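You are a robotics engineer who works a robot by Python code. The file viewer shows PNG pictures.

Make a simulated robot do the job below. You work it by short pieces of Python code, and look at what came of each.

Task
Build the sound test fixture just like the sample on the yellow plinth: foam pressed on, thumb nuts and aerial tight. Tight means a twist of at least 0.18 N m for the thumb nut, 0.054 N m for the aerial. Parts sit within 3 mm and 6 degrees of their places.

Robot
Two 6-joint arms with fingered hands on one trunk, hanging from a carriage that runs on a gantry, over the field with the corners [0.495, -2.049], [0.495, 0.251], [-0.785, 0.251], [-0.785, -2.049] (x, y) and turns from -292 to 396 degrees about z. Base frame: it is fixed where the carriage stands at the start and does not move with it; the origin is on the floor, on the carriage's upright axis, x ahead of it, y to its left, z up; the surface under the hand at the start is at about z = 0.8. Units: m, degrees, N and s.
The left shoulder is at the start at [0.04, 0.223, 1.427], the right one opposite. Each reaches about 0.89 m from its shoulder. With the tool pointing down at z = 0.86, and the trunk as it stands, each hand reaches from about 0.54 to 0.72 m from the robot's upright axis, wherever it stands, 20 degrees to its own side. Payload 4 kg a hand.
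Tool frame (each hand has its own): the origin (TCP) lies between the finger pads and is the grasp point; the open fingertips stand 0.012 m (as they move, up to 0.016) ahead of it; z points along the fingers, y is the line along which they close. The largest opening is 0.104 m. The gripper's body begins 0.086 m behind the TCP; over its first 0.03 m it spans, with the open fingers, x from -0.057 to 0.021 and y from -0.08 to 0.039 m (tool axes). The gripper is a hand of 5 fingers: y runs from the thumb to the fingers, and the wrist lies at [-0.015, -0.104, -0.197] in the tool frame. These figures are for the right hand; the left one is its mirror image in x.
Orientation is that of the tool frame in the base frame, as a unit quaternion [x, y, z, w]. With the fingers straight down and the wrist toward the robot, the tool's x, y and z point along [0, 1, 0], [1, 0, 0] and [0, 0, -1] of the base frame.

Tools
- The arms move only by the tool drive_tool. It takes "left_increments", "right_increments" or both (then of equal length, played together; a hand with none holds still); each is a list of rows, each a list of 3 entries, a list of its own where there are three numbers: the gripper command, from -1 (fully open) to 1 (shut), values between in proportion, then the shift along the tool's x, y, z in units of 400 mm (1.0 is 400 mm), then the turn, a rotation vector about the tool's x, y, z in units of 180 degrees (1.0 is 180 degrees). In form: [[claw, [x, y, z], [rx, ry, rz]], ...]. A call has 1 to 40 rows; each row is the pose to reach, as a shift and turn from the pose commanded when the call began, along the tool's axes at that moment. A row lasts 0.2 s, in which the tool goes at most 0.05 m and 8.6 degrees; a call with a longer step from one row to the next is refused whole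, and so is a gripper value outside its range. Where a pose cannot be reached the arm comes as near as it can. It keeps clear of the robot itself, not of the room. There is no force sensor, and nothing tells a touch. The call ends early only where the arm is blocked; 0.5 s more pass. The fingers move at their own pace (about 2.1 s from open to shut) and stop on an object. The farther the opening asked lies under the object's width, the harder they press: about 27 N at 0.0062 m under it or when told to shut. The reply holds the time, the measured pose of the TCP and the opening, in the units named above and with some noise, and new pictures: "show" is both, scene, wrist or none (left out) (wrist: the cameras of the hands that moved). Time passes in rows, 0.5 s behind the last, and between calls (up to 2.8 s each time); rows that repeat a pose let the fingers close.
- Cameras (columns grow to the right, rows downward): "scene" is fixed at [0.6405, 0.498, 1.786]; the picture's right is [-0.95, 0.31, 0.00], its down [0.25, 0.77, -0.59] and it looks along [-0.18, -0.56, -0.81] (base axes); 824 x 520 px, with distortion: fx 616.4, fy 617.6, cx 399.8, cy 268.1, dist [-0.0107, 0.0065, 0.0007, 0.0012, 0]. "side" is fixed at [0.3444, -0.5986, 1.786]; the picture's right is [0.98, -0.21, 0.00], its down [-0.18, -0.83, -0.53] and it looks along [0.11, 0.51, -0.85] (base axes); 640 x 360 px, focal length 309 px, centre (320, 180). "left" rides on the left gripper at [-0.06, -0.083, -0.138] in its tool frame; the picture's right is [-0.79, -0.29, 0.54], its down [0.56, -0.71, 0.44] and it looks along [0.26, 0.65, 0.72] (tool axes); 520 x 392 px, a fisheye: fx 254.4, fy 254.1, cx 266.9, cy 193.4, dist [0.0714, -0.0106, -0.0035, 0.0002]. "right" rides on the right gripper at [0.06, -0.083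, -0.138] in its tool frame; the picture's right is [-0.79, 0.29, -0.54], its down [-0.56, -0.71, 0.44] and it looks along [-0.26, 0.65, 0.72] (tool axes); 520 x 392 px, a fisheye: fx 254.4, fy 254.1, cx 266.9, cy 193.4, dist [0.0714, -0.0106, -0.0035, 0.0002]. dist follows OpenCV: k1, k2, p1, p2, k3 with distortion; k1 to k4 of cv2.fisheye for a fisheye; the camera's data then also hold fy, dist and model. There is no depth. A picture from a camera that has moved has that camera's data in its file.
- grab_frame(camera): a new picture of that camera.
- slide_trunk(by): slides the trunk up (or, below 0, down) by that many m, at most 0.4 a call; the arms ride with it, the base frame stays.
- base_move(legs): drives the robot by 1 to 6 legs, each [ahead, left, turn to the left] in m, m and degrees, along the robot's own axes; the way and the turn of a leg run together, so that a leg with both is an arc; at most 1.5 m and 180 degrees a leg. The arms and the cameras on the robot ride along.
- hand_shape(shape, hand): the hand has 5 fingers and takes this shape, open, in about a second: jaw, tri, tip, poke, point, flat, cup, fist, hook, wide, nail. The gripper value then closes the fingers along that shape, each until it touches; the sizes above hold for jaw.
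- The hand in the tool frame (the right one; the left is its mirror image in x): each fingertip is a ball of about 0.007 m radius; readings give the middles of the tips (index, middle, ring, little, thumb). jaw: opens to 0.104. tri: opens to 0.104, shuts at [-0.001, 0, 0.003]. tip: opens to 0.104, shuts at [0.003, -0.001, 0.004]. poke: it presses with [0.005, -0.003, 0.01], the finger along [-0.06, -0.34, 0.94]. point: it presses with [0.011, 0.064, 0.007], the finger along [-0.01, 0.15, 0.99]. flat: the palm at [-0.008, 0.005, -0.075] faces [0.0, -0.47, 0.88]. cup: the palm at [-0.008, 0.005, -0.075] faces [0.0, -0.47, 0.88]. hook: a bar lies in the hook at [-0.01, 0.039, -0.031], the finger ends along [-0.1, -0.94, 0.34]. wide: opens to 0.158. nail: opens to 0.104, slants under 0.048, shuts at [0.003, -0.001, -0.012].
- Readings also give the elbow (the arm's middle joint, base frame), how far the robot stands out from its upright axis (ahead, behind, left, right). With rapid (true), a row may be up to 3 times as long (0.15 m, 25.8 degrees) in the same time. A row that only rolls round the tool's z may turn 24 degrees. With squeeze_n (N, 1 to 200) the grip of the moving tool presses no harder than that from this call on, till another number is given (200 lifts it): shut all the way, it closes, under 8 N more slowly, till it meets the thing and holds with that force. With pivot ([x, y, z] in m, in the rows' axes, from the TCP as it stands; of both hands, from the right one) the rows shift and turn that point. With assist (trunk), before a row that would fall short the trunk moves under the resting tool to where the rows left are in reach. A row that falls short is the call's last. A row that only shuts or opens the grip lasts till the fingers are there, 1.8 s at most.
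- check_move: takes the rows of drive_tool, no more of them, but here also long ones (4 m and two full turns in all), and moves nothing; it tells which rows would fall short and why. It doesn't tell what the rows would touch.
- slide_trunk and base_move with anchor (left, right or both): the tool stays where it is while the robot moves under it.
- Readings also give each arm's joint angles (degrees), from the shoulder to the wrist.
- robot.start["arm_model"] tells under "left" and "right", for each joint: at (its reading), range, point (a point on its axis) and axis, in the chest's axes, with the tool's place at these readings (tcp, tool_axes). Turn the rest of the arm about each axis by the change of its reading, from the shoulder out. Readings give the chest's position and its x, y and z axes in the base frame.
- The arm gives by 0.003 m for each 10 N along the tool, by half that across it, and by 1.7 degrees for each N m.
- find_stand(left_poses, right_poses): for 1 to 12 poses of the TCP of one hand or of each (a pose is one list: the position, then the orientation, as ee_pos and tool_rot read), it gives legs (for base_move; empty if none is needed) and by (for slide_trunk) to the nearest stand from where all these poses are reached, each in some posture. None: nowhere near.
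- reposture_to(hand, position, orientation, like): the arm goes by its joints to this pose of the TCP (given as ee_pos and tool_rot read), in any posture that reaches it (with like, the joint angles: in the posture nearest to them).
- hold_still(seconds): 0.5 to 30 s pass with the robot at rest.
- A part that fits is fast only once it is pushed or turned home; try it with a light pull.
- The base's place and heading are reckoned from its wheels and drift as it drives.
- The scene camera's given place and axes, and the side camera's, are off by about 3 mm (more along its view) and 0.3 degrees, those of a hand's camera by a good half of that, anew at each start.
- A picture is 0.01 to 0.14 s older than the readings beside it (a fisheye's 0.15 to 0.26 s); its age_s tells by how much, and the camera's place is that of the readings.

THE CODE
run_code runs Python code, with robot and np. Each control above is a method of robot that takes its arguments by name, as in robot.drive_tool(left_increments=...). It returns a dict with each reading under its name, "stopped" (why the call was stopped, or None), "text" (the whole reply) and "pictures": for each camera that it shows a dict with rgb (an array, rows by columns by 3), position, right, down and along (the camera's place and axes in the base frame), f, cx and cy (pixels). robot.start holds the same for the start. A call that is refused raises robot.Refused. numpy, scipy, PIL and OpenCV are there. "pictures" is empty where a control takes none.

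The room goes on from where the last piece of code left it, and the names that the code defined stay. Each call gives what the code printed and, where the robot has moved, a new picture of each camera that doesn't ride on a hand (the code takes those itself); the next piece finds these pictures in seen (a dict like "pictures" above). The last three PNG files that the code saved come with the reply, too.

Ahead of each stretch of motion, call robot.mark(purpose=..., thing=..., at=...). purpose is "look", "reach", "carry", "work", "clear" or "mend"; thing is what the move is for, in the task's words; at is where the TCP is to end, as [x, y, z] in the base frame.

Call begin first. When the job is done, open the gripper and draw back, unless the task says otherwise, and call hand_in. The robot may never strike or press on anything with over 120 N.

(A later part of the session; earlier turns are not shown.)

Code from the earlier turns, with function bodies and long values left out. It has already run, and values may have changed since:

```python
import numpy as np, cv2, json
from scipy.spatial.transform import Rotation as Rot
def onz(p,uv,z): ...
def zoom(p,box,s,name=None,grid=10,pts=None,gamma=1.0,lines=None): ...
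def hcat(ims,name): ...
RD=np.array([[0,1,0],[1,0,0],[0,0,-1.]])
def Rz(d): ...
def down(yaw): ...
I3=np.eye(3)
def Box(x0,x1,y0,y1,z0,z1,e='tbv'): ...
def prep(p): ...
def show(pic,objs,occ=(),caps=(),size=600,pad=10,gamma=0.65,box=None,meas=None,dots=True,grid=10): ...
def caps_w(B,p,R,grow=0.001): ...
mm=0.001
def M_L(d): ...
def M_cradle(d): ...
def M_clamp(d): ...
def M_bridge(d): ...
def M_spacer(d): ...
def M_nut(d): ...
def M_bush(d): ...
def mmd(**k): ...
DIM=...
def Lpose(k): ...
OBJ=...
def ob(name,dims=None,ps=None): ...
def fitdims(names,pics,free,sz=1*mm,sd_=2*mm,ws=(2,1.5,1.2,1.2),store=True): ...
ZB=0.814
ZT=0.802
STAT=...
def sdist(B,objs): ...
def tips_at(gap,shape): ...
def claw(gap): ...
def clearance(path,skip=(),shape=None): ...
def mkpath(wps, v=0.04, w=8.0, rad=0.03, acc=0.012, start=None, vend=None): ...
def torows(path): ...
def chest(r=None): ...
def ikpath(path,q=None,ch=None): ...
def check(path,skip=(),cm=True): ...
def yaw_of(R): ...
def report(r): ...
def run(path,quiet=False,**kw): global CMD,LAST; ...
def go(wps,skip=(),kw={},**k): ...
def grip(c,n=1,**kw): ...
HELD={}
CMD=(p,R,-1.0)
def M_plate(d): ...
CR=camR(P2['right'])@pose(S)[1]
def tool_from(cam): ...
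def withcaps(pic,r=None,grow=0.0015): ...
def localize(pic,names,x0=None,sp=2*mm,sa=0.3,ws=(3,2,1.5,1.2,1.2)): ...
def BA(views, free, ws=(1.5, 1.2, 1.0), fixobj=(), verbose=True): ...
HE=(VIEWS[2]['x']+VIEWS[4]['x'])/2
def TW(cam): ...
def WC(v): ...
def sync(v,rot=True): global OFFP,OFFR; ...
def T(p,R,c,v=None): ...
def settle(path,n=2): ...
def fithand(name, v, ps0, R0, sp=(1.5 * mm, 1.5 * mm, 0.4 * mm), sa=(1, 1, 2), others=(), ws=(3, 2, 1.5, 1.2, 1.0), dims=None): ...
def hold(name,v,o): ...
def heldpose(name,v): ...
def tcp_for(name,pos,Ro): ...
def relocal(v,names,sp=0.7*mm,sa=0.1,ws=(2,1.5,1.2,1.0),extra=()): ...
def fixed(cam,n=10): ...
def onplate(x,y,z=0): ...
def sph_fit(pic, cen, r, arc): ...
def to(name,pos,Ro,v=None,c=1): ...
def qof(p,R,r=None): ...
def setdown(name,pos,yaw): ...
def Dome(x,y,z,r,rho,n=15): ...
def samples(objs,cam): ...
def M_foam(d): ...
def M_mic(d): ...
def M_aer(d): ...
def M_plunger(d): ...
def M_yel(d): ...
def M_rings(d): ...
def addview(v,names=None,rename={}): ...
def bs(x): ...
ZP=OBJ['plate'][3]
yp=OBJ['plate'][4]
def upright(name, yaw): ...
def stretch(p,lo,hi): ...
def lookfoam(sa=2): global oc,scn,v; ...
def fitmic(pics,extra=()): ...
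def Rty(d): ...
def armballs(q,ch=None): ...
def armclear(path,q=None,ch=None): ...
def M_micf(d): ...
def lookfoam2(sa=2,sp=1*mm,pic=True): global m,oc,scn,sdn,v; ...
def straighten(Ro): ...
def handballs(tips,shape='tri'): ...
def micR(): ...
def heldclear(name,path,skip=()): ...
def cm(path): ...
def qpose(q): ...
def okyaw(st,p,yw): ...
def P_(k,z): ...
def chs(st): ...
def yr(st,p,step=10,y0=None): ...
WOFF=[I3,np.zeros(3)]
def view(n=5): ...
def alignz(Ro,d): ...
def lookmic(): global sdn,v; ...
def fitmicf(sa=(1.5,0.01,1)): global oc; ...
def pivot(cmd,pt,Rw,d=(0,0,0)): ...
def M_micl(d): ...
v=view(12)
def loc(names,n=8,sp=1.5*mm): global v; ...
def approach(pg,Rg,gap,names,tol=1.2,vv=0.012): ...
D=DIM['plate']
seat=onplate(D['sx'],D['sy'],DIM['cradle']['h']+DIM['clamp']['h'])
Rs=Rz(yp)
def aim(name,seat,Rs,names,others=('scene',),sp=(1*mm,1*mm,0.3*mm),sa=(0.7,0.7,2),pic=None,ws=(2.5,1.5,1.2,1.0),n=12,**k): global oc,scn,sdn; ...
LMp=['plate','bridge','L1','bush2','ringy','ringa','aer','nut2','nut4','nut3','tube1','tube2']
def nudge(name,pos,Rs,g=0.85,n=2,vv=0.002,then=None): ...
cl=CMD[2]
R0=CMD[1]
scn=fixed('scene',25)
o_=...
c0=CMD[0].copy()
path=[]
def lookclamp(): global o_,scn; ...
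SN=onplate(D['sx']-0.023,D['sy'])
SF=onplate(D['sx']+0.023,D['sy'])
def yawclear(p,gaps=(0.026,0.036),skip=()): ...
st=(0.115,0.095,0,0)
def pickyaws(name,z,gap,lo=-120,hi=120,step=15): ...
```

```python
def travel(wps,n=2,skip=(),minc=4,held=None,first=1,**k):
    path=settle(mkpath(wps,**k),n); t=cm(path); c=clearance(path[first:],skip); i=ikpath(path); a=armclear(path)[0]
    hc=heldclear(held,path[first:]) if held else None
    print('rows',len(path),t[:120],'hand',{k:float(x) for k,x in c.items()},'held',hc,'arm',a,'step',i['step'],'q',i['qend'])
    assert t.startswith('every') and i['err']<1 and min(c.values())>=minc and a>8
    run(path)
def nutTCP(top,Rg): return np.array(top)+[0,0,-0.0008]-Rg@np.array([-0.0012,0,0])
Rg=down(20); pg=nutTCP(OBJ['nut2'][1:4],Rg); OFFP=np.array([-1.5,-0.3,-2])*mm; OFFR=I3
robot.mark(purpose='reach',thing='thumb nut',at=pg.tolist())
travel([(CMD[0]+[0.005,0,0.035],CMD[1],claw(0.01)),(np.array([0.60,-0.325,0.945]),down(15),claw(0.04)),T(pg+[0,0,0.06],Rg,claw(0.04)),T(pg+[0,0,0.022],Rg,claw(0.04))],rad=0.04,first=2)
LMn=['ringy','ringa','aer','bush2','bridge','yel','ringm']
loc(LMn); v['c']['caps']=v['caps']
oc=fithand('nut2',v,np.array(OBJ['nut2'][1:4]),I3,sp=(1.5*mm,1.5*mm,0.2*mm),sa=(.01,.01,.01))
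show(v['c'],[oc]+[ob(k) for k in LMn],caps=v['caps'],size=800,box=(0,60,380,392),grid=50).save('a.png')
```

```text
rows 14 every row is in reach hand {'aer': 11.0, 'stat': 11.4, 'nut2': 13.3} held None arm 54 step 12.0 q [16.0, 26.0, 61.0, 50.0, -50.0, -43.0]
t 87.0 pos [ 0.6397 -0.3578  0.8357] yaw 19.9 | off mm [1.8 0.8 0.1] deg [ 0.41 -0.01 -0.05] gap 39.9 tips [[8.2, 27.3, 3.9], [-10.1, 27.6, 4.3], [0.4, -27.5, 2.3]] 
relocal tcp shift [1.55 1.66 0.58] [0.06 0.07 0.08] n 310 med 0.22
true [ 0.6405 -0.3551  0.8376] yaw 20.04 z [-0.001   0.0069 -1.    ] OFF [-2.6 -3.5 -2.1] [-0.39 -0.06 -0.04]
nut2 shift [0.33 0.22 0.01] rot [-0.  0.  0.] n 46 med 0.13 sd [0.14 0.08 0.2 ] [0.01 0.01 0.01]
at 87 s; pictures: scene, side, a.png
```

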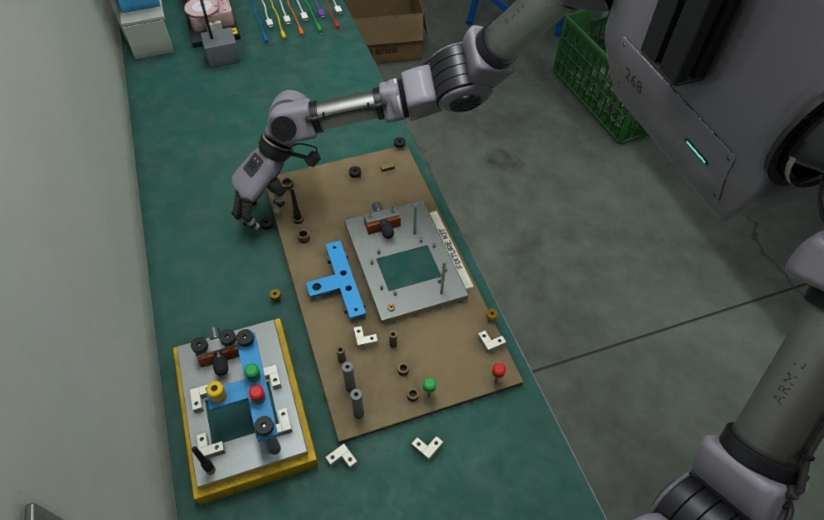

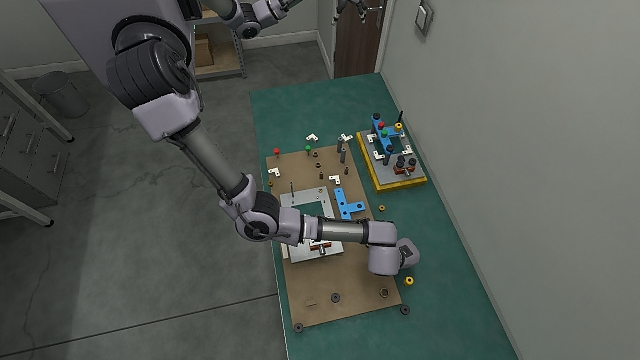

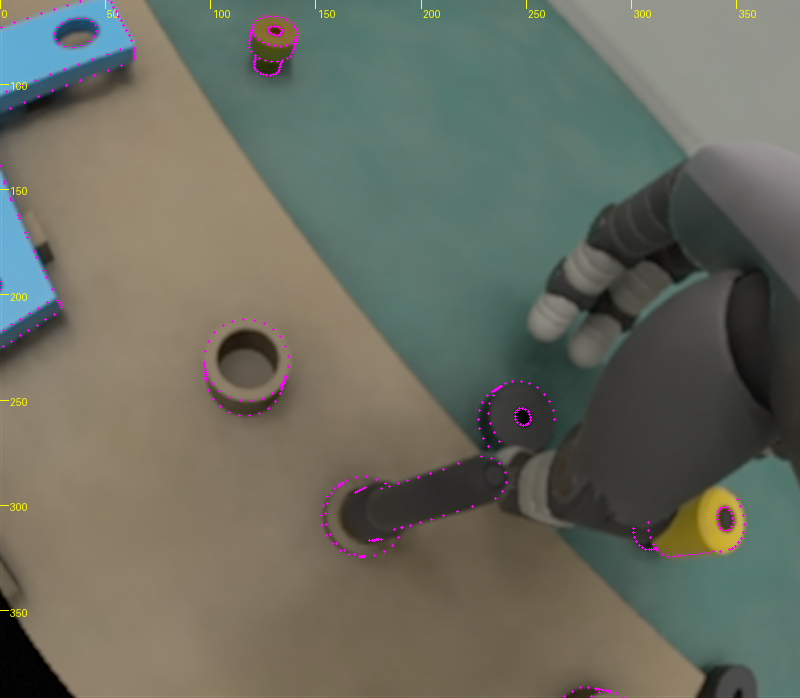

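```python
def approach(pg,Rg,gap,names,tol=(1.4,1.4,1.2),vv=0.012,g=0.6):
    run(settle(mkpath([T(pg,Rg,claw(gap))],v=vv,acc=0.005),2),quiet=True); loc(names); e=v['p']-pg; print('error',(e*1e3).round(1))
    if (np.abs(e)*1e3>np.array(tol)).any():
        run([(CMD[0]-e*[g,g,0.9],CMD[1],CMD[2])]*2,quiet=True); loc(names); print('error',((v['p']-pg)*1e3).round(1))
OBJ['nut2'][1:4]=list(oc[2]); pg=nutTCP(oc[2],Rg); OFFP[1]=-0.003
approach(pg,Rg,0.036,LMn)
grip(1,n=3,squeeze_n=10); loc(LMn,15); scn=fixed('scene',25)
oc=fithand('nut2',v,np.array(OBJ['nut2'][1:4]),I3,sp=(1.5*mm,1.5*mm,0.3*mm),sa=(2,2,.01),others=(scn,)); hold('nut2',v,oc)
hcat([show(v['c'],[oc],caps=v['caps'],size=600,pad=15),show(scn,[oc],caps=v['caps'],size=450,pad=8)],'a.png')
```

```text
relocal tcp shift [ 1.59  1.74 -0.16] [-0.06 -0.17  0.13] n 280 med 0.24
true [ 0.6423 -0.3605  0.8242] yaw 19.80 z [-0.0137 -0.0071 -0.9999] OFF [ -5.2  -0.6 -10.7] [ 0.01 -0.84  0.17]
error [ 2.6 -2.4  8.6]
relocal tcp shift [2.16 1.24 0.31] [-0.09 -0.04  0.06] n 262 med 0.27
true [ 0.644  -0.3608  0.8233] yaw 19.57 z [-0.0256 -0.0104 -0.9996] OFF [ -8.4   1.2 -17.5] [ 0.21 -1.52  0.4 ]
error [ 4.3 -2.7  7.7]
t 95.1 pos [ 0.6454 -0.3638  0.8221] yaw 19.8 | off mm [ 9.8 -4.2 16.3] deg [-0.22  1.18 -0.18] gap 15.5 tips [[6.4, 4.5, 4.6], [-9.6, 3.8, 2.8], [2.7, -30.3, 1.7]] 
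relocal tcp shift [ 0.92  2.89 -0.26] [-0.09  0.1   0.02] n 277 med 0.30
true [ 0.6455 -0.3613  0.8227] yaw 19.89 z [-0.0198 -0.008  -0.9998] OFF [ -9.8   1.7 -17. ] [ 0.06 -1.19  0.08]
nut2 shift [ 1.   -0.47 -0.06] rot [0.44 0.74 0.  ] n 38 med 0.74 sd [0.23 0.41 0.28] [1.82 1.62 0.01]
 in hand [ 3.05 -3.35  6.48] axis [-0.0123 -0.0117 -0.9999]
at 95 s; pictures: scene, side, a.png
```

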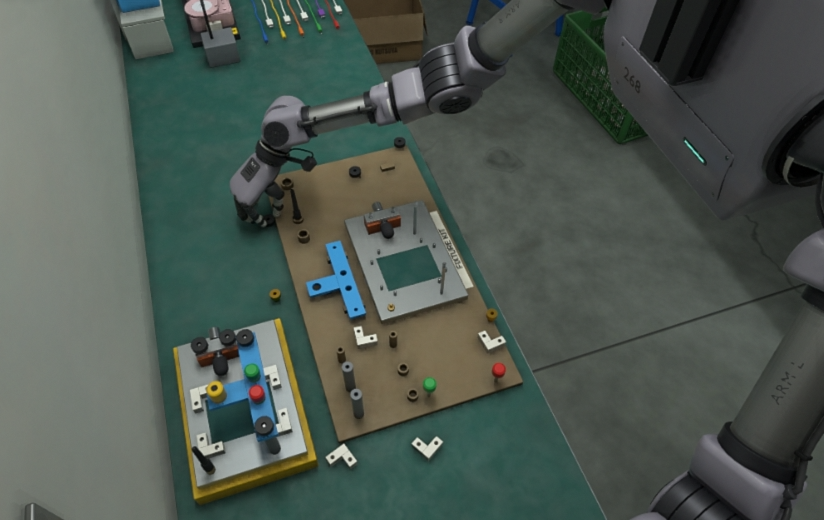

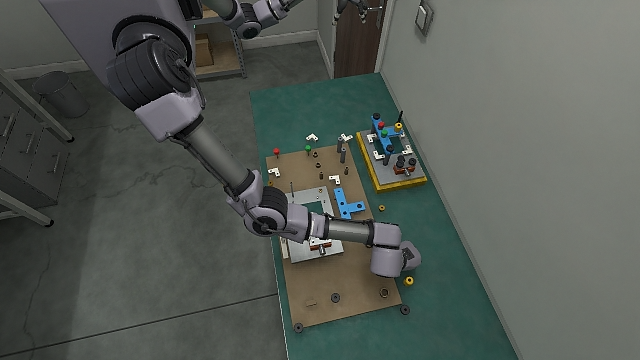

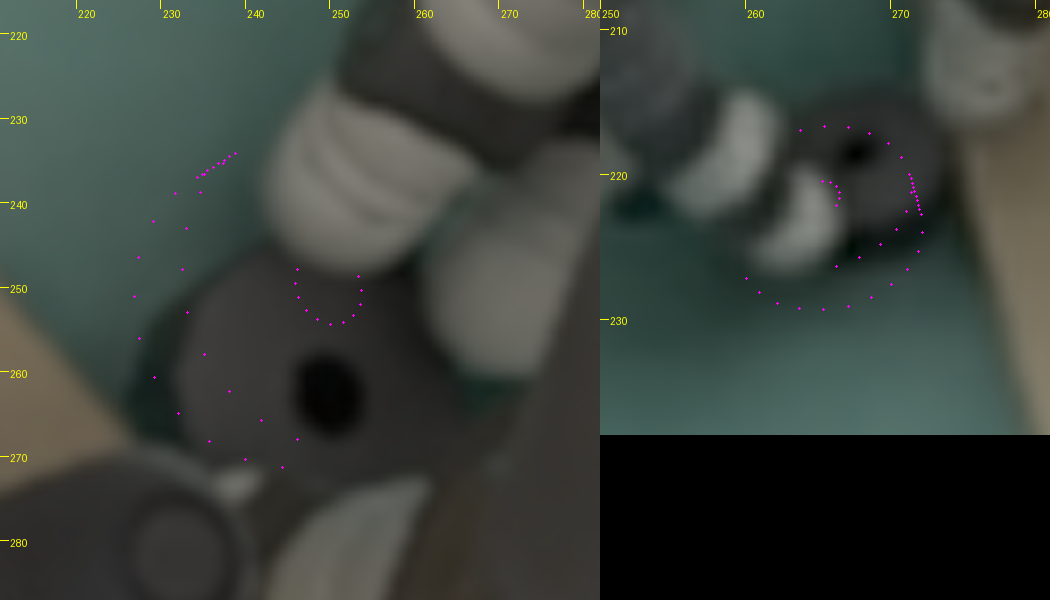

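```python
HELD.pop('nut2')
def approach(pg,Rg,gap,names,tol=(1.4,1.4,1.2),vv=0.012,g=0.6):
    path=settle(mkpath([T(pg,Rg,claw(gap))],v=vv,acc=0.005),2)
    c=clearance([(p-OFFP,R,c_) for p,R,c_ in path]); print('clear',{k:float(x) for k,x in c.items()}); assert min(c.values())>1.0
    run(path,quiet=True); loc(names); e=v['p']-pg; print('error',(e*1e3).round(1))
    assert np.abs(e).max()<0.0035 and e[2]<0.0025,'touching something?'
    if (np.abs(e)*1e3>np.array(tol)).any():
        run([(CMD[0]-e*[g,g,0.8],CMD[1],CMD[2])]*2,quiet=True); loc(names); print('error',((v['p']-pg)*1e3).round(1))
robot.mark(purpose='mend',thing='thumb nut',at=[0.640,-0.36,0.845])
p0=CMD[0].copy(); R0=CMD[1]
run([(p0+[0.002,-0.001,0.005],R0,1),(p0+[0.004,-0.002,0.011],R0,1),(p0+[0.005,-0.002,0.0165],R0,1),(p0+[0.005,-0.002,0.0165],R0,claw(0.04))]+settle(mkpath([(p0+[0.005,-0.002,0.04],R0,claw(0.04))],start=(p0+[0.005,-0.002,0.0165],R0,claw(0.04)),v=0.01),1))
loc(LMn,15); scn=fixed('scene',25)
g=onz(scn,(267.5,218.5),0.8163); print(g)
oc=fithand('nut2',v,g,I3,sp=(2*mm,2*mm,0.3*mm),sa=(.01,.01,.01),others=(scn,),ws=(5,3,2,1.5,1.2,1)); print(oc[2])
hcat([show(v['c'],[oc,ob('aer')],caps=v['caps'],size=600,pad=25),show(scn,[oc],caps=v['caps'],size=450,pad=14)],'a.png')
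```

```text
t 97.7 pos [ 0.6418 -0.3632  0.8476] yaw 20.1 | off mm [ 1.2 -1.6  1.8] deg [0.14 0.1  0.15] gap 39.2 tips [[7.9, 27.1, 3.7], [-10.4, 27.3, 4.3], [0.6, -28.1, 3.2]] 
relocal tcp shift [1.49 2.45 0.91] [-0.06 -0.09  0.13] n 297 med 0.20
true [ 0.6429 -0.3603  0.8484] yaw 20.10 z [ 0.0024 -0.0068 -1.    ] OFF [-2.3 -1.3 -2.6] [-0.    0.08 -0.14]
[ 0.6346 -0.3663  0.8163]
nut2 shift [-1.1   0.39  0.45] rot [ 0.  0. -0.] n 110 med 0.13 sd [0.1  0.08 0.17] [0.01 0.01 0.01]
[ 0.6335 -0.3659  0.8167]
at 98 s; pictures: scene, side, a.png
```

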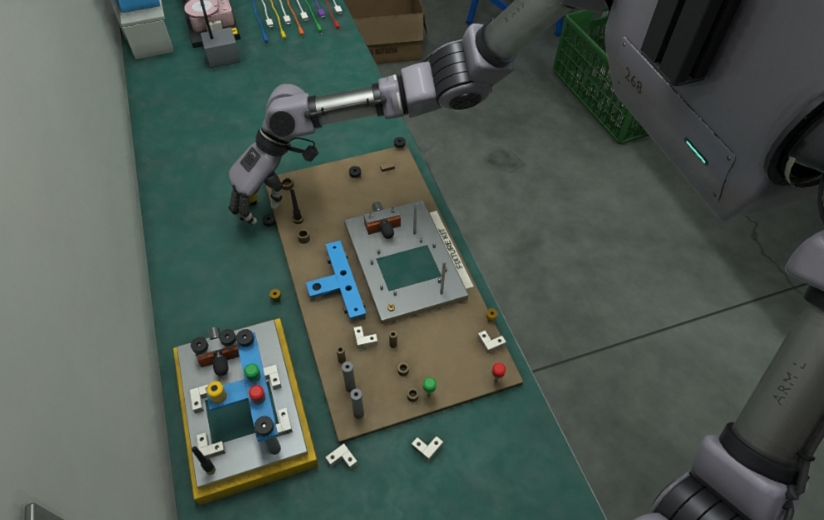

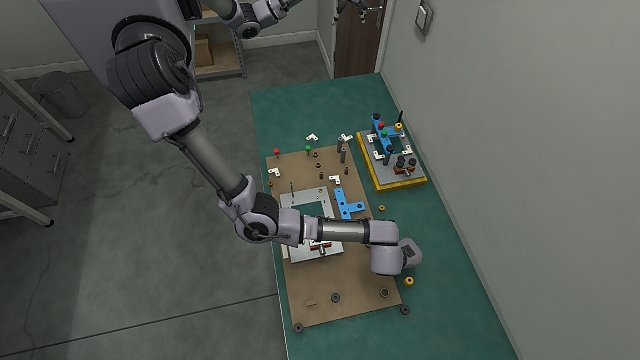

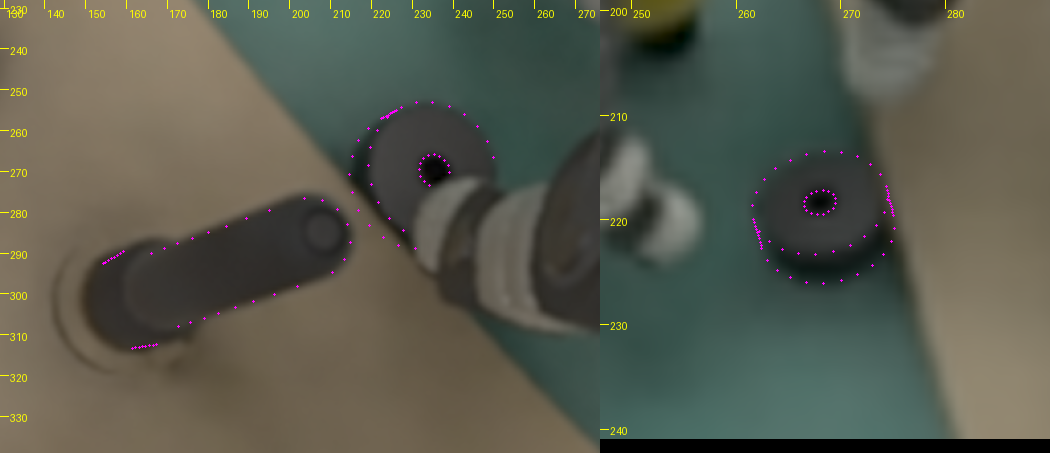

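```python
print([onz(v['c'],uv,0.814) for uv in[(178.4,230),(270.7,341)]])
OBJ['nut2']=['nut',*oc[2],0]
STAT[0][0][0]=Box(0.29,0.6195,-0.4862,0.131,ZT,ZB,e='')
def cl2(pa,skip):
    return {k:float(x) for k,x in clearance(pa,skip=skip).items()}
for yw in(-72,-80,-88):
    for tl in(0,-8,-15):
        Rg=down(yw)@Rty(tl); pg=nutTCP(OBJ['nut2'][1:4],Rg); pa=[(pg+[0,0,dz],Rg,claw(0.035)) for dz in(0,0.02,0.04)]
        print(yw,tl,Rg[:,2].round(2),cl2(pa,('nut2',)),ikpath(pa)['err'],ikpath(pa)['qend'])
for yw in(-8,-14,-20):
    Rg=down(yw); pg=nutTCP(OBJ['nut1'][1:4],Rg); pa=[(pg+[0,0,dz],Rg,claw(0.035)) for dz in(0.04,0.02,0)]
    print(yw,cl2(pa,('nut1',)),ikpath(pa))
```

```text
[array([ 0.6203, -0.3161,  0.814 ]), array([ 0.6156, -0.4252,  0.814 ])]
-72 0 [ 0.  0. -1.] {'stat': -0.1, 'yel': 8.3, 'aer': 15.5} 0.0 [19.0, 10.0, 58.0, -28.0, -66.0, 79.0]
-72 -8 [-0.13 -0.04 -0.99] {'stat': -0.5, 'yel': 7.7, 'aer': 18.6} 0.0 [24.0, 9.0, 50.0, -31.0, -69.0, 76.0]
-72 -15 [-0.25 -0.08 -0.97] {'stat': -0.8, 'yel': 7.7, 'aer': 23.0} 0.0 [30.0, 7.0, 40.0, -35.0, -71.0, 75.0]
-80 0 [ 0.  0. -1.] {'stat': 2.3, 'aer': 10.8, 'yel': 11.9} 0.0 [21.0, 9.0, 54.0, -30.0, -69.0, 86.0]
-80 -8 [-0.14 -0.02 -0.99] {'stat': 1.8, 'yel': 9.8, 'aer': 15.9} 0.0 [27.0, 8.0, 44.0, -32.0, -73.0, 84.0]
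-80 -15 [-0.25 -0.04 -0.97] {'stat': 0.9, 'yel': 8.3, 'aer': 21.0} 28.2 [34.0, 7.0, 32.0, -35.0, -74.0, 83.0]
-88 0 [ 0.  0. -1.] {'stat': -1.3, 'aer': 7.5, 'yel': 16.9} 0.0 [24.0, 8.0, 49.0, -31.0, -73.0, 94.0]
-88 -8 [-0.14 -0.   -0.99] {'stat': -1.7, 'yel': 13.5, 'aer': 13.7} 0.0 [31.0, 8.0, 38.0, -32.0, -75.0, 91.0]
-88 -15 [-0.26 -0.01 -0.97] {'stat': -2.0, 'yel': 10.8, 'aer': 18.3} 358.7 [41.0, 7.0, 21.0, -35.0, -74.0, 91.0]
-8 {'stat': 2.4, 'ringm': 34.5, 'yel': 43.3} {'err': np.float64(0.0), 'marg': [85.0, 43.0, 24.0, 108.0, 75.0, 130.0], 'step': 16.0, 'qend': [32.0, 32.0, 26.0, 56.0, -33.0, -42.0]}
-14 {'stat': 2.4, 'ringm': 32.0, 'yel': 46.6} {'err': np.float64(0.0), 'marg': [84.0, 41.0, 31.0, 119.0, 76.0, 148.0], 'step': 11.0, 'qend': [27.0, 30.0, 33.0, 45.0, -31.0, -24.0]}
-20 {'stat': 1.5, 'ringm': 29.8, 'yel': 50.0} {'err': np.float64(0.0), 'marg': [83.0, 40.0, 34.0, 129.0, 77.0, 162.0], 'step': 10.0, 'qend': [25.0, 29.0, 36.0, 35.0, -30.0, -10.0]}
at 98 s; pictures: none, as the robot has not moved
```

```python
Rg=down(-80); pg=nutTCP(OBJ['nut2'][1:4],Rg)+[0.0005,0,0]; OFFP=np.array([-2,-1.3,-2.2])*mm; OFFR=I3
robot.mark(purpose='reach',thing='thumb nut',at=pg.tolist())
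travel([T(pg+[0.010,0,0.045],down(-35),claw(0.036)),T(pg+[0.003,0,0.04],Rg,claw(0.036)),T(pg+[0,0,0.016],Rg,claw(0.036))],rad=0.02)
LMn=['ringy','ringa','aer','bush2','bridge','yel','ringm','nut1']
loc(LMn)
oc=fithand('nut2',v,np.array(OBJ['nut2'][1:4]),I3,sp=(1.5*mm,1.5*mm,0.2*mm),sa=(.01,.01,.01)); print(oc[2],(v['p']-pg)*1e3)
show(v['c'],[oc]+[ob(k) for k in LMn],caps=v['caps'],size=700,box=(60,60,520,392),grid=50).save('a.png')
```

```text
rows 18 every row is in reach hand {'stat': 7.0, 'nut2': 7.9, 'aer': 10.9} held None arm 51 step 12.0 q [23.0, 9.0, 46.0, -31.0, -64.0, 90.0]
t 101.4 pos [ 0.6345 -0.3689  0.8308] yaw -80.0 | off mm [ 1.3 -1.9  1.1] deg [ 0.36 -0.2  -0.02] gap 37.0 tips [[7.7, 24.8, 4.3], [-9.9, 24.5, 4.4], [-0.6, -25.9, 2.2]] 
relocal tcp shift [-2.45  0.21  0.04] [ 0.08 -0.1  -0.12] n 115 med 0.21
true [ 0.6332 -0.3686  0.8316] yaw -80.22 z [ 0.0015  0.0075 -1.    ] OFF [ 0.   1.6 -1.9] [-0.43  0.09  0.22]
nut2 shift [-0.19 -0.85  0.  ] rot [ 0. -0. -0.] n 40 med 0.35 sd [0.14 0.16 0.2 ] [0.01 0.01 0.01]
[ 0.6334 -0.3668  0.8168] [-2.0217 -2.8882 15.6771]
at 101 s; pictures: scene, side, a.png
```

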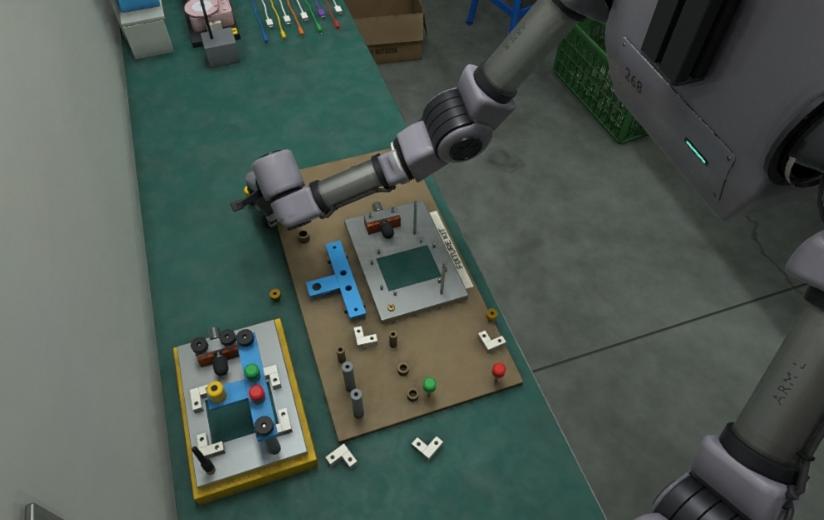

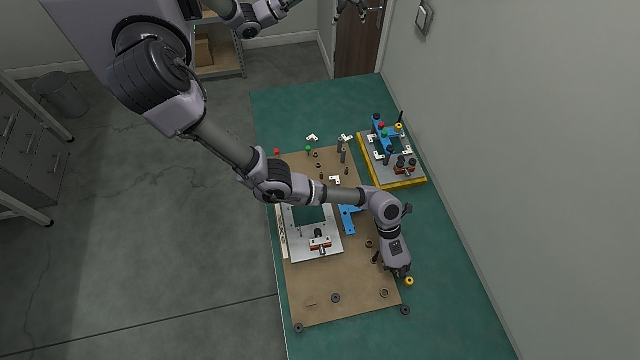

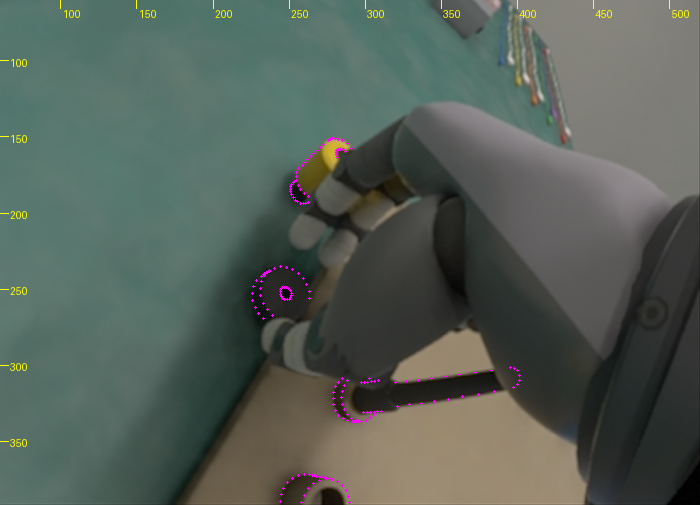

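```python
OFFP=np.array([-0.3,0.5,-1.9])*mm; OFFR=I3
run(settle(mkpath([T(pg+[0,0,0.011],Rg,claw(0.036))],v=0.004),2),quiet=True); loc(LMn+['nut2']); e=v['p']-pg; print(e*1e3)
if np.abs(e[:2]).max()<0.0016:
    OFFR=I3; approach(pg,Rg,0.036,LMn+['nut2'],vv=0.005)
```

```text
relocal tcp shift [-2.02  0.23 -0.3 ] [ 0.04 -0.09 -0.06] n 139 med 0.27
true [ 0.6349 -0.3669  0.8272] yaw -80.13 z [ 0.0007  0.0066 -1.    ] OFF [ 0.1  1.7 -2.1] [-0.38  0.04  0.13]
[-0.361  -1.1718 11.2205]
clear {'stat': 2.7, 'nut2': 4.6, 'aer': 11.1}
relocal tcp shift [-1.47  0.2   0.03] [ 0.08 -0.05 -0.01] n 135 med 0.24
true [ 0.6362 -0.366   0.8161] yaw -80.16 z [ 0.0004  0.0064 -1.    ] OFF [-0.9  1.9 -2.3] [-0.37  0.02  0.16]
error [ 0.9 -0.2  0.2]
at 103 s; pictures: scene, side
```

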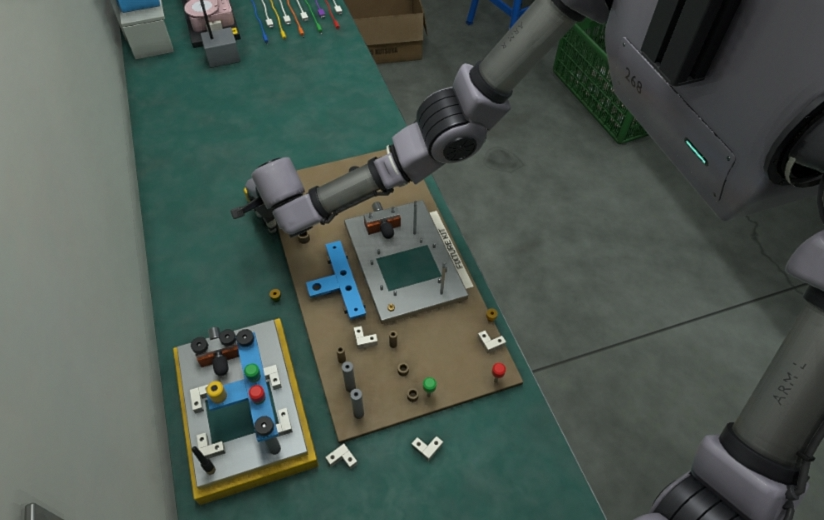

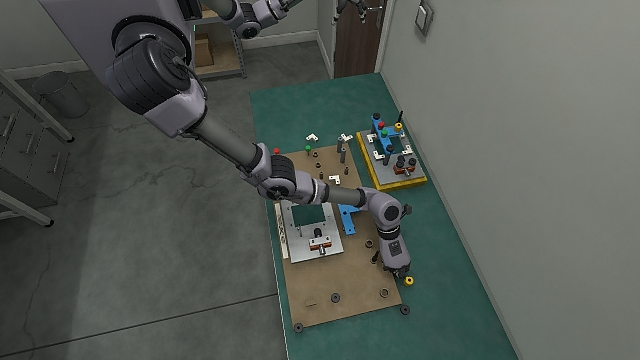

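```python
run([(CMD[0]+[-0.0007,0,0],CMD[1],CMD[2])],quiet=True) if False else None
pq=CMD[0]+[-0.0007,0,0]
run([(pq,CMD[1],CMD[2])]+[(pq,CMD[1],1)]*3,squeeze_n=10); loc(LMn,15)
oc=fithand('nut2',v,np.array(OBJ['nut2'][1:4]),I3,sp=(1.5*mm,1.5*mm,0.2*mm),sa=(2,2,.01)); hold('nut2',v,oc)
show(v['c'],[oc],caps=v['caps'],size=600,pad=15,gamma=0.5).save('a.png')
```

```text
t 105.3 pos [ 0.6378 -0.3661  0.816 ] yaw -80.0 | off mm [ 3.2 -2.1  2.2] deg [ 0.35 -0.08 -0.02] gap 20.5 tips [[6.7, 15.7, 4.3], [-9.1, 16.7, 2.9], [-0.8, -17.3, 2.4]] 
relocal tcp shift [-3.36 -0.64  0.58] [ 0.12 -0.08 -0.03] n 106 med 0.20
true [ 0.6353 -0.3654  0.8162] yaw -80.21 z [ 0.0009  0.0068 -1.    ] OFF [-0.7  1.4 -2.4] [-0.39  0.05  0.21]
nut2 shift [-0.1  -0.27 -0.  ] rot [ 0.71 -1.55  0.  ] n 33 med 0.35 sd [0.12 0.19 0.2 ] [1.49 1.39 0.01]
 in hand [-1.94  0.44 -0.56] axis [-0.0267  0.001  -0.9996]
at 105 s; pictures: scene, side, a.png
```

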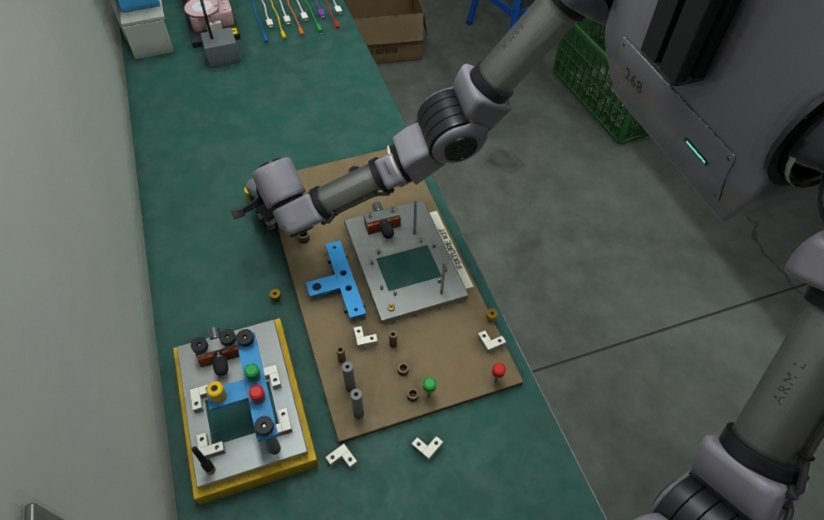

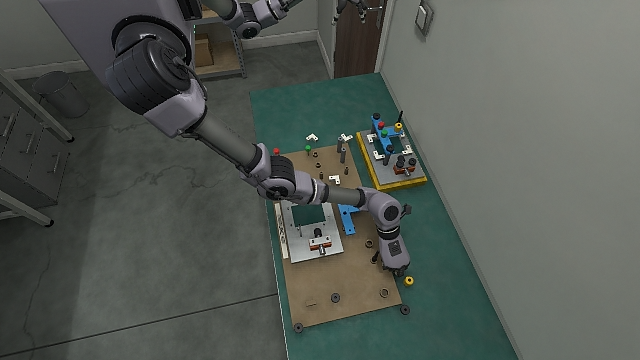

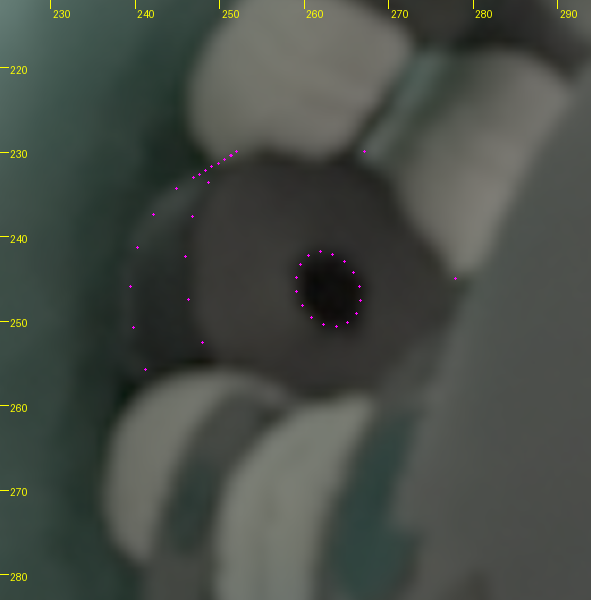

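```python
HN=DIM['nut']['H']; HELD['nut2']=(HELD['nut2'][0],alignz(HELD['nut2'][1],np.array([-0.005,0,-1.])/np.hypot(0.005,1)))
stud=SN+[0,0,D['sh']]; Y0=110; Rs=upright('nut2',Y0); OFFP=np.array([-1.5,-0.5,-2])*mm; OFFR=I3
robot.mark(purpose='carry',thing='thumb nut',at=tcp_for('nut2',stud+[0,0,0.0045],Rs)[0].tolist())
hv=to('nut2',stud+[0,0,HN+0.0035],Rs)
travel([(CMD[0]+[0.004,0,0.05],CMD[1],1),(np.array([0.615,-0.355,0.945]),down(-55),1),(np.array([0.47,-0.295,0.94]),down(60),1),(hv[0]+[0.003,-0.003,0.03],hv[1],1),hv+(0.012,)],rad=0.04,held='nut2',first=3,w=8.3)
aim('nut2',stud+[0,0,HN],Rs,LMp,others=('scene','side'),sa=(1,1,0.01),sp=(0.7*mm,0.7*mm,0.25*mm),pic=['plate','clamp'])
```

```text
rows 32 right hand would fall short: row 26, 27, 28, 29, 30, 31, 32 (row 26: joint 5 at its end (1 is at the shoulder); short by hand {'plate': 10.6, 'clamp': 15.4, 'micl': 20.4} held {'plate': 11.3, 'clamp': 17.7, 'micl': 23.5} arm 47 step 12.0 q [-12.0, 37.0, 104.0, 73.0, -96.0, -100.0]
Traceback (most recent call last):
  File "code89", line 6, in <module>
    travel([(CMD[0]+[0.004,0,0.05],CMD[1],1),(np.array([0.615,-0.355,0.945]),down(-55),1),(np.array([0.47,-0.295,0.94]),down(60),1),(hv[0]+[0.003,-0.003,0.03],hv[1],1),hv+(0.012,)],rad=0.04,held='nut2',first=3,w=8.3)
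    ~~~~~~^^^^^^^^^^^^^^^^^^^^^^^^^^^^^^^^^^^^^^^^^^^^^^^^^^^^^^^^^^^^^^^^^^^^^^^^^^^^^^^^^^^^^^^^^^^^^^^^^^^^^^^^^^^^^^^^^^^^^^^^^^^^^^^^^^^^^^^^^^^^^^^^^^^^^^^^^^^^^^^^^^^^^^^^^^^^^^^^^^^^^^^^^^^^^^^^^^^^^^^^^^^^^^
  File "code82", line 6, in travel
    assert t.startswith('every') and i['err']<1 and min(c.values())>=minc and a>8
           ^^^^^^^^^^^^^^^^^^^^^^^^^^^^^^^^^^^^^^^^^^^^^^^^^^^^^^^^^^^^^^^^^^^^^^
AssertionError
at 105 s; pictures: scene, side
```

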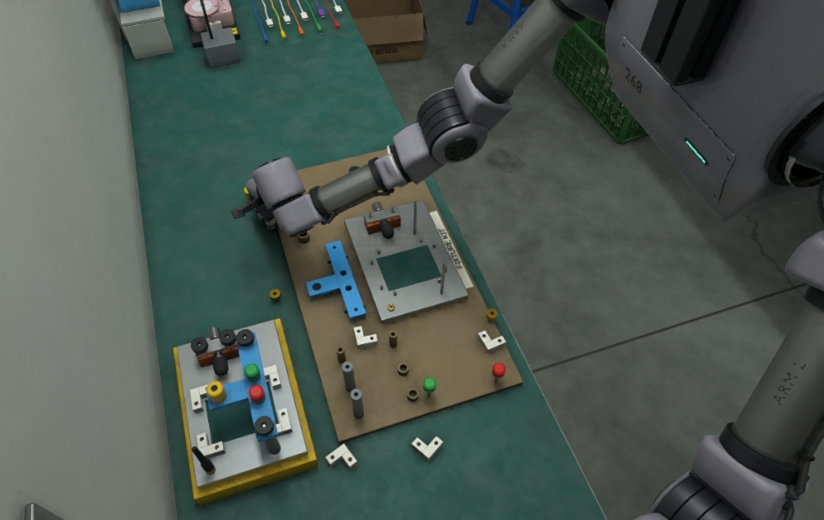

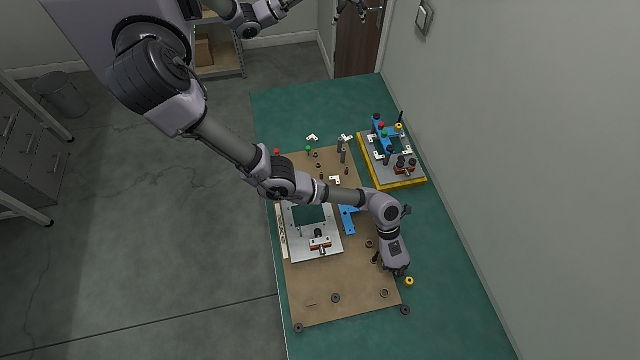

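```python
def yawprobe(p,lo=-150,hi=150,step=10):
    out=[]
    for sg,end in((1,hi),(-1,lo)):
        pa=[(np.array(p)+OFFP+[0,0,0.06],down(0),1)]+[(np.array(p)+OFFP,down(y),1) for y in range(0,end+sg,sg*step)]
        t=robot.check_move(right_increments=torows(pa))['text']
        if t.startswith('every'): out.append((end,'')); continue
        import re
        k=int(re.search(r'row (\d+)',t).group(1)); y=sg*step*(k-3)
        out.append((y,t[t.find('(row')+7:][:50],ikpath(pa[:k-1])['qend']))
    return out
for z in(0.049,0.062,0.09): print(z,yawprobe(SN+[0,0,z]))
print(yawprobe(SF+[0,0,0.055]))
```

```text
0.049 [(100, ': joint 5 at its end (1 is at the shoulder); short', [-14.0, 38.0, 104.0, 74.0, -88.0, -94.0]), (-140, ': joint 5 at its end (1 is at the shoulder); short', [-5.0, -0.0, 94.0, -26.0, -115.0, 134.0])]
0.062 [(100, ': joint 5 at its end (1 is at the shoulder); short', [-15.0, 40.0, 106.0, 75.0, -88.0, -92.0]), (-130, ': joint 5 at its end (1 is at the shoulder); short', [-7.0, -2.0, 98.0, -32.0, -113.0, 123.0])]
0.09 [(100, ': joint 5 at its end (1 is at the shoulder); short', [-17.0, 45.0, 111.0, 80.0, -86.0, -87.0]), (-120, ': joint 5 at its end (1 is at the shoulder); short', [-9.0, -3.0, 105.0, -37.0, -111.0, 111.0])]
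[(100, ': joint 5 at its end (1 is at the shoulder); short', [-5.0, 33.0, 97.0, 70.0, -94.0, -94.0]), (-130, ': joint 5 at its end (1 is at the shoulder); short', [0.0, -1.0, 89.0, -31.0, -112.0, 124.0])]
at 105 s; pictures: scene, side
```

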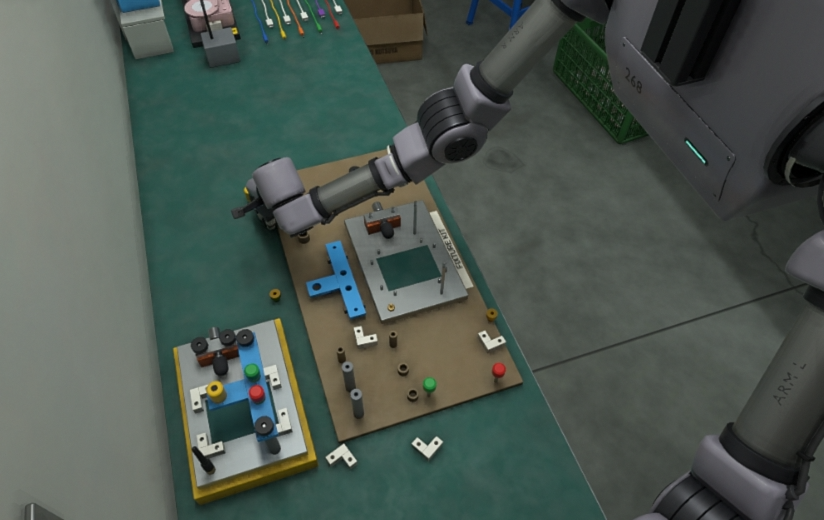

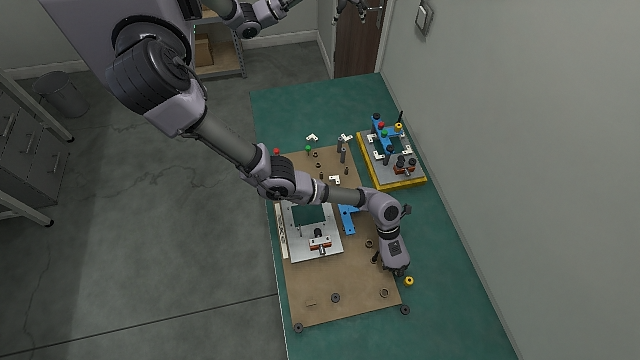

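```python
Y0=96; Rs=upright('nut2',Y0); hv=to('nut2',stud+[0,0,HN+0.0035],Rs)
travel([(CMD[0]+[0.004,0,0.05],CMD[1],1),(np.array([0.615,-0.355,0.945]),down(-55),1),(np.array([0.47,-0.295,0.94]),down(55),1),(hv[0]+[0.003,-0.003,0.025],hv[1],1),hv+(0.012,)],rad=0.04,held='nut2',first=3,w=8.3)
aim('nut2',stud+[0,0,HN],Rs,LMp,others=('scene','side'),sa=(1,1,0.01),sp=(0.7*mm,0.7*mm,0.25*mm),pic=['plate','clamp'])
```

```text
rows 30 every row is in reach hand {'plate': 9.4, 'clamp': 15.2, 'micl': 19.1} held {'plate': 11.3, 'clamp': 17.7, 'micl': 23.5} arm 47 step 12.0 q [-17.0, 42.0, 107.0, 77.0, -83.0, -89.0]
t 111.6 pos [ 0.3956 -0.2662  0.8921] yaw 96.1 | off mm [ 2.  -2.1  1.3] deg [ 0.23 -0.28  0.07] gap 19.1 tips [[6.7, 15.7, 4.3], [-10.1, 16.9, 4.2], [0.0, -16.9, 3.6]] 
relocal tcp shift [-0.12  4.13 -0.35] [ 0.04 -0.05  0.11] n 323 med 0.15
true [ 0.3941 -0.2629  0.8921] yaw 96.13 z [ 0.0106  0.003  -0.9999] OFF [-0.5 -1.2 -1.2] [-0.14  0.32 -0.13]
nut2 shift [ 0.35 -0.59 -0.06] rot [-0.61 -0.44 -0.  ] n 38 med 0.20 sd [0.11 0.19 0.23] [0.91 0.81 0.01]
 in hand [-2.22 -0.19 -0.5 ] axis [ 0.0015  0.0115 -0.9999]
 part - seat mm [-0.66  0.12  2.7 ] rot [-0.47 -0.76  0.13]
at 112 s; pictures: scene, side, a.png
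```

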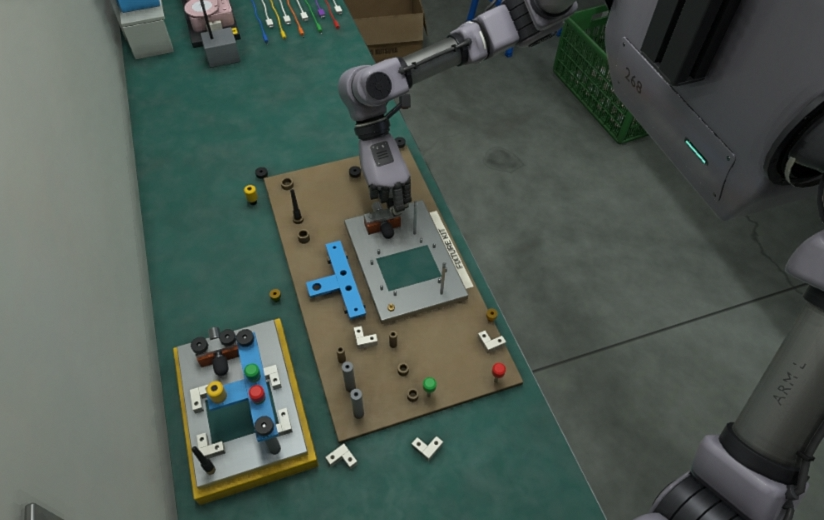

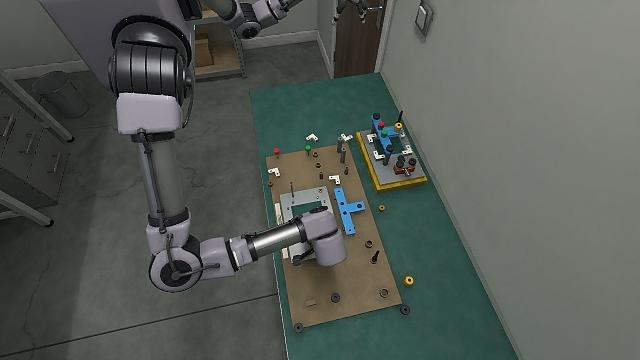

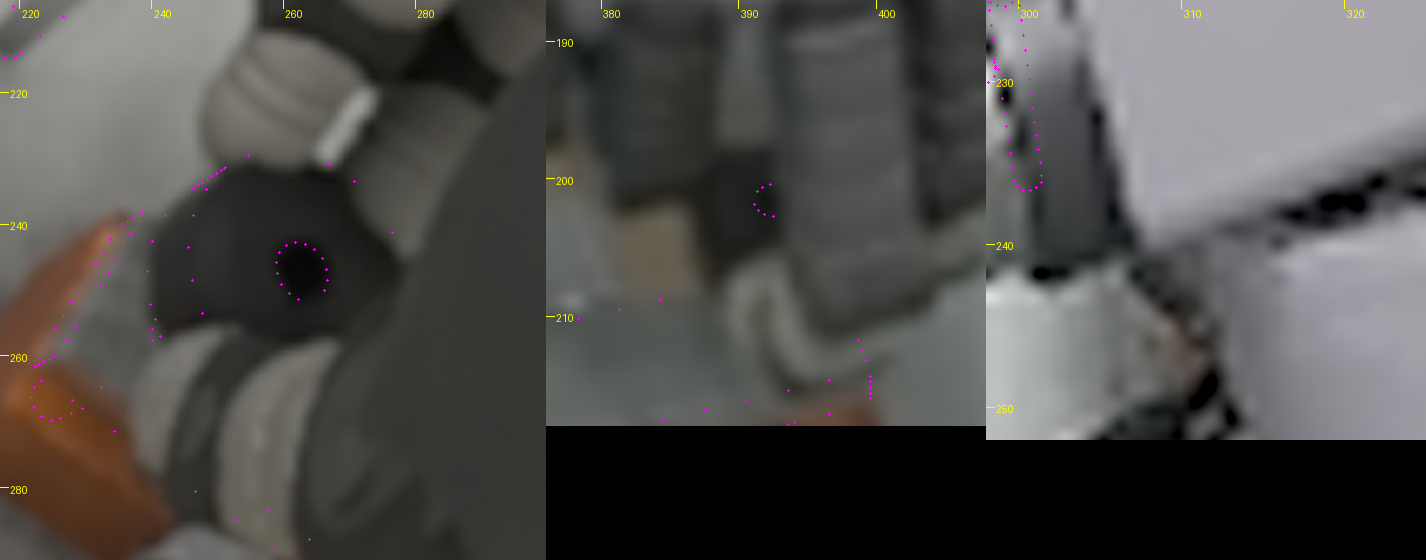

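```python
Rcam0=CR@RD.T   # camera rows in the world at yaw 0
HE[:3]+=Rcam0@np.array([0.0021,-0.0012,0]); WOFF[1]=np.array([-0.00125,0.0020,0])
DT=np.array([0.0005,-0.0015,0])
def sync(v,rot=True):
    global OFFP,OFFR
    OFFP=CMD[0]-v['p']-v['R']@DT; OFFR=CMD[1]@v['R'].T
    print('true',v['p'],'yaw %.2f'%yaw_of(v['R']),'OFF',(OFFP*1e3).round(1),np.degrees(Rot.from_matrix(OFFR).as_rotvec()).round(2))
def T(p,R,c,v=None):
    w=(np.array(p,float)+OFFP+R@DT,OFFR@R,c); return w if v is None else w+(v,)
loc(LMp); Rs=upright('nut2',Y0)
HELD['nut2']=(HELD['nut2'][0],alignz(HELD['nut2'][1],np.array([0,0.004,-1.])/np.hypot(0.004,1))); Rs=upright('nut2',Y0)
nudge('nut2',stud+[0,0,HN+0.0012],Rs,g=0.7,n=1,then=[0,0,-0.0045])
aim('nut2',stud+[0,0,HN],Rs,LMp,others=(),sa=(1,1,0.01),sp=(0.7*mm,0.7*mm,0.4*mm))
```

```text
relocal tcp shift [ 0.15  0.03 -0.35] [ 0.09 -0.02  0.11] n 332 med 0.17
true [ 0.3941 -0.2628  0.8921] yaw 96.11 OFF [-0.2  0.2 -1.3] [-0.09  0.32 -0.11]
t 112.4 pos [ 0.3951 -0.2661  0.886 ] yaw 96.0 | off mm [ 1.  -1.8  1.2] deg [ 0.32 -0.32  0.07] gap 19.1 tips [[6.7, 15.7, 4.3], [-10.1, 16.9, 4.2], [0.0, -16.9, 3.6]] 
relocal tcp shift [1.32 0.76 1.08] [0.05 0.06 0.17] n 305 med 0.16
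true [ 0.3949 -0.2626  0.8879] yaw 96.11 OFF [-0.5 -0.2 -3.1] [-0.21  0.35 -0.22]
nut2 shift [-0.01 -0.18 -0.03] rot [-0.45  0.07 -0.  ] n 32 med 0.33 sd [0.14 0.27 0.37] [0.9  0.85 0.01]
 in hand [-2.2  -0.37 -0.47] axis [-0.002   0.0117 -0.9999]
 part - seat mm [ 0.1   0.3  -1.51] rot [-0.34  0.03  0.11]
at 112 s; pictures: scene, side
```

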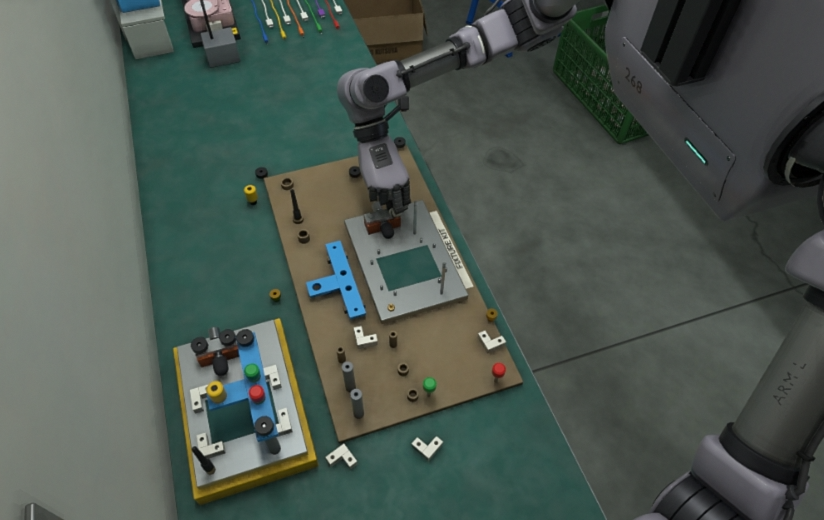

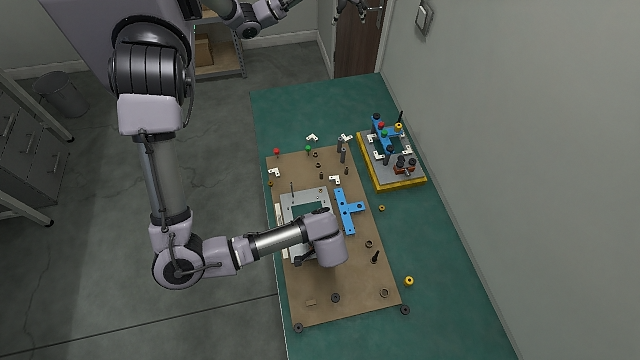

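```python
run(settle(mkpath([(CMD[0]+[0,0,-0.0035],CMD[1],1)],v=0.002),2))
aim('nut2',stud+[0,0,HN],Rs,LMp,others=(),sa=(1,1,0.01),sp=(0.7*mm,0.7*mm,0.4*mm))
```

```text
t 113.3 pos [ 0.3957 -0.2657  0.8829] yaw 96.2 | off mm [ 1.6 -1.4  1.6] deg [ 0.33 -0.43  0.3 ] gap 19.1 tips [[6.7, 15.7, 4.3], [-10.1, 16.9, 4.2], [0.7, -15.9, 2.9]] 
relocal tcp shift [-0.09 -1.18 -1.06] [0.02 0.03 0.06] n 297 med 0.15
true [ 0.3947 -0.263   0.8832] yaw 96.13 OFF [-0.3  0.2 -1.9] [-0.27  0.46 -0.24]
nut2 shift [-0.07  0.44  0.09] rot [-0.58 -0.17  0.  ] n 30 med 0.30 sd [0.14 0.29 0.36] [0.89 0.84 0.01]
 in hand [-2.18  0.07 -0.57] axis [-0.0002  0.0221 -0.9998]
 part - seat mm [-0.13  0.36 -6.12] rot [-0.86 -0.24  0.13]
at 113 s; pictures: scene, side
```

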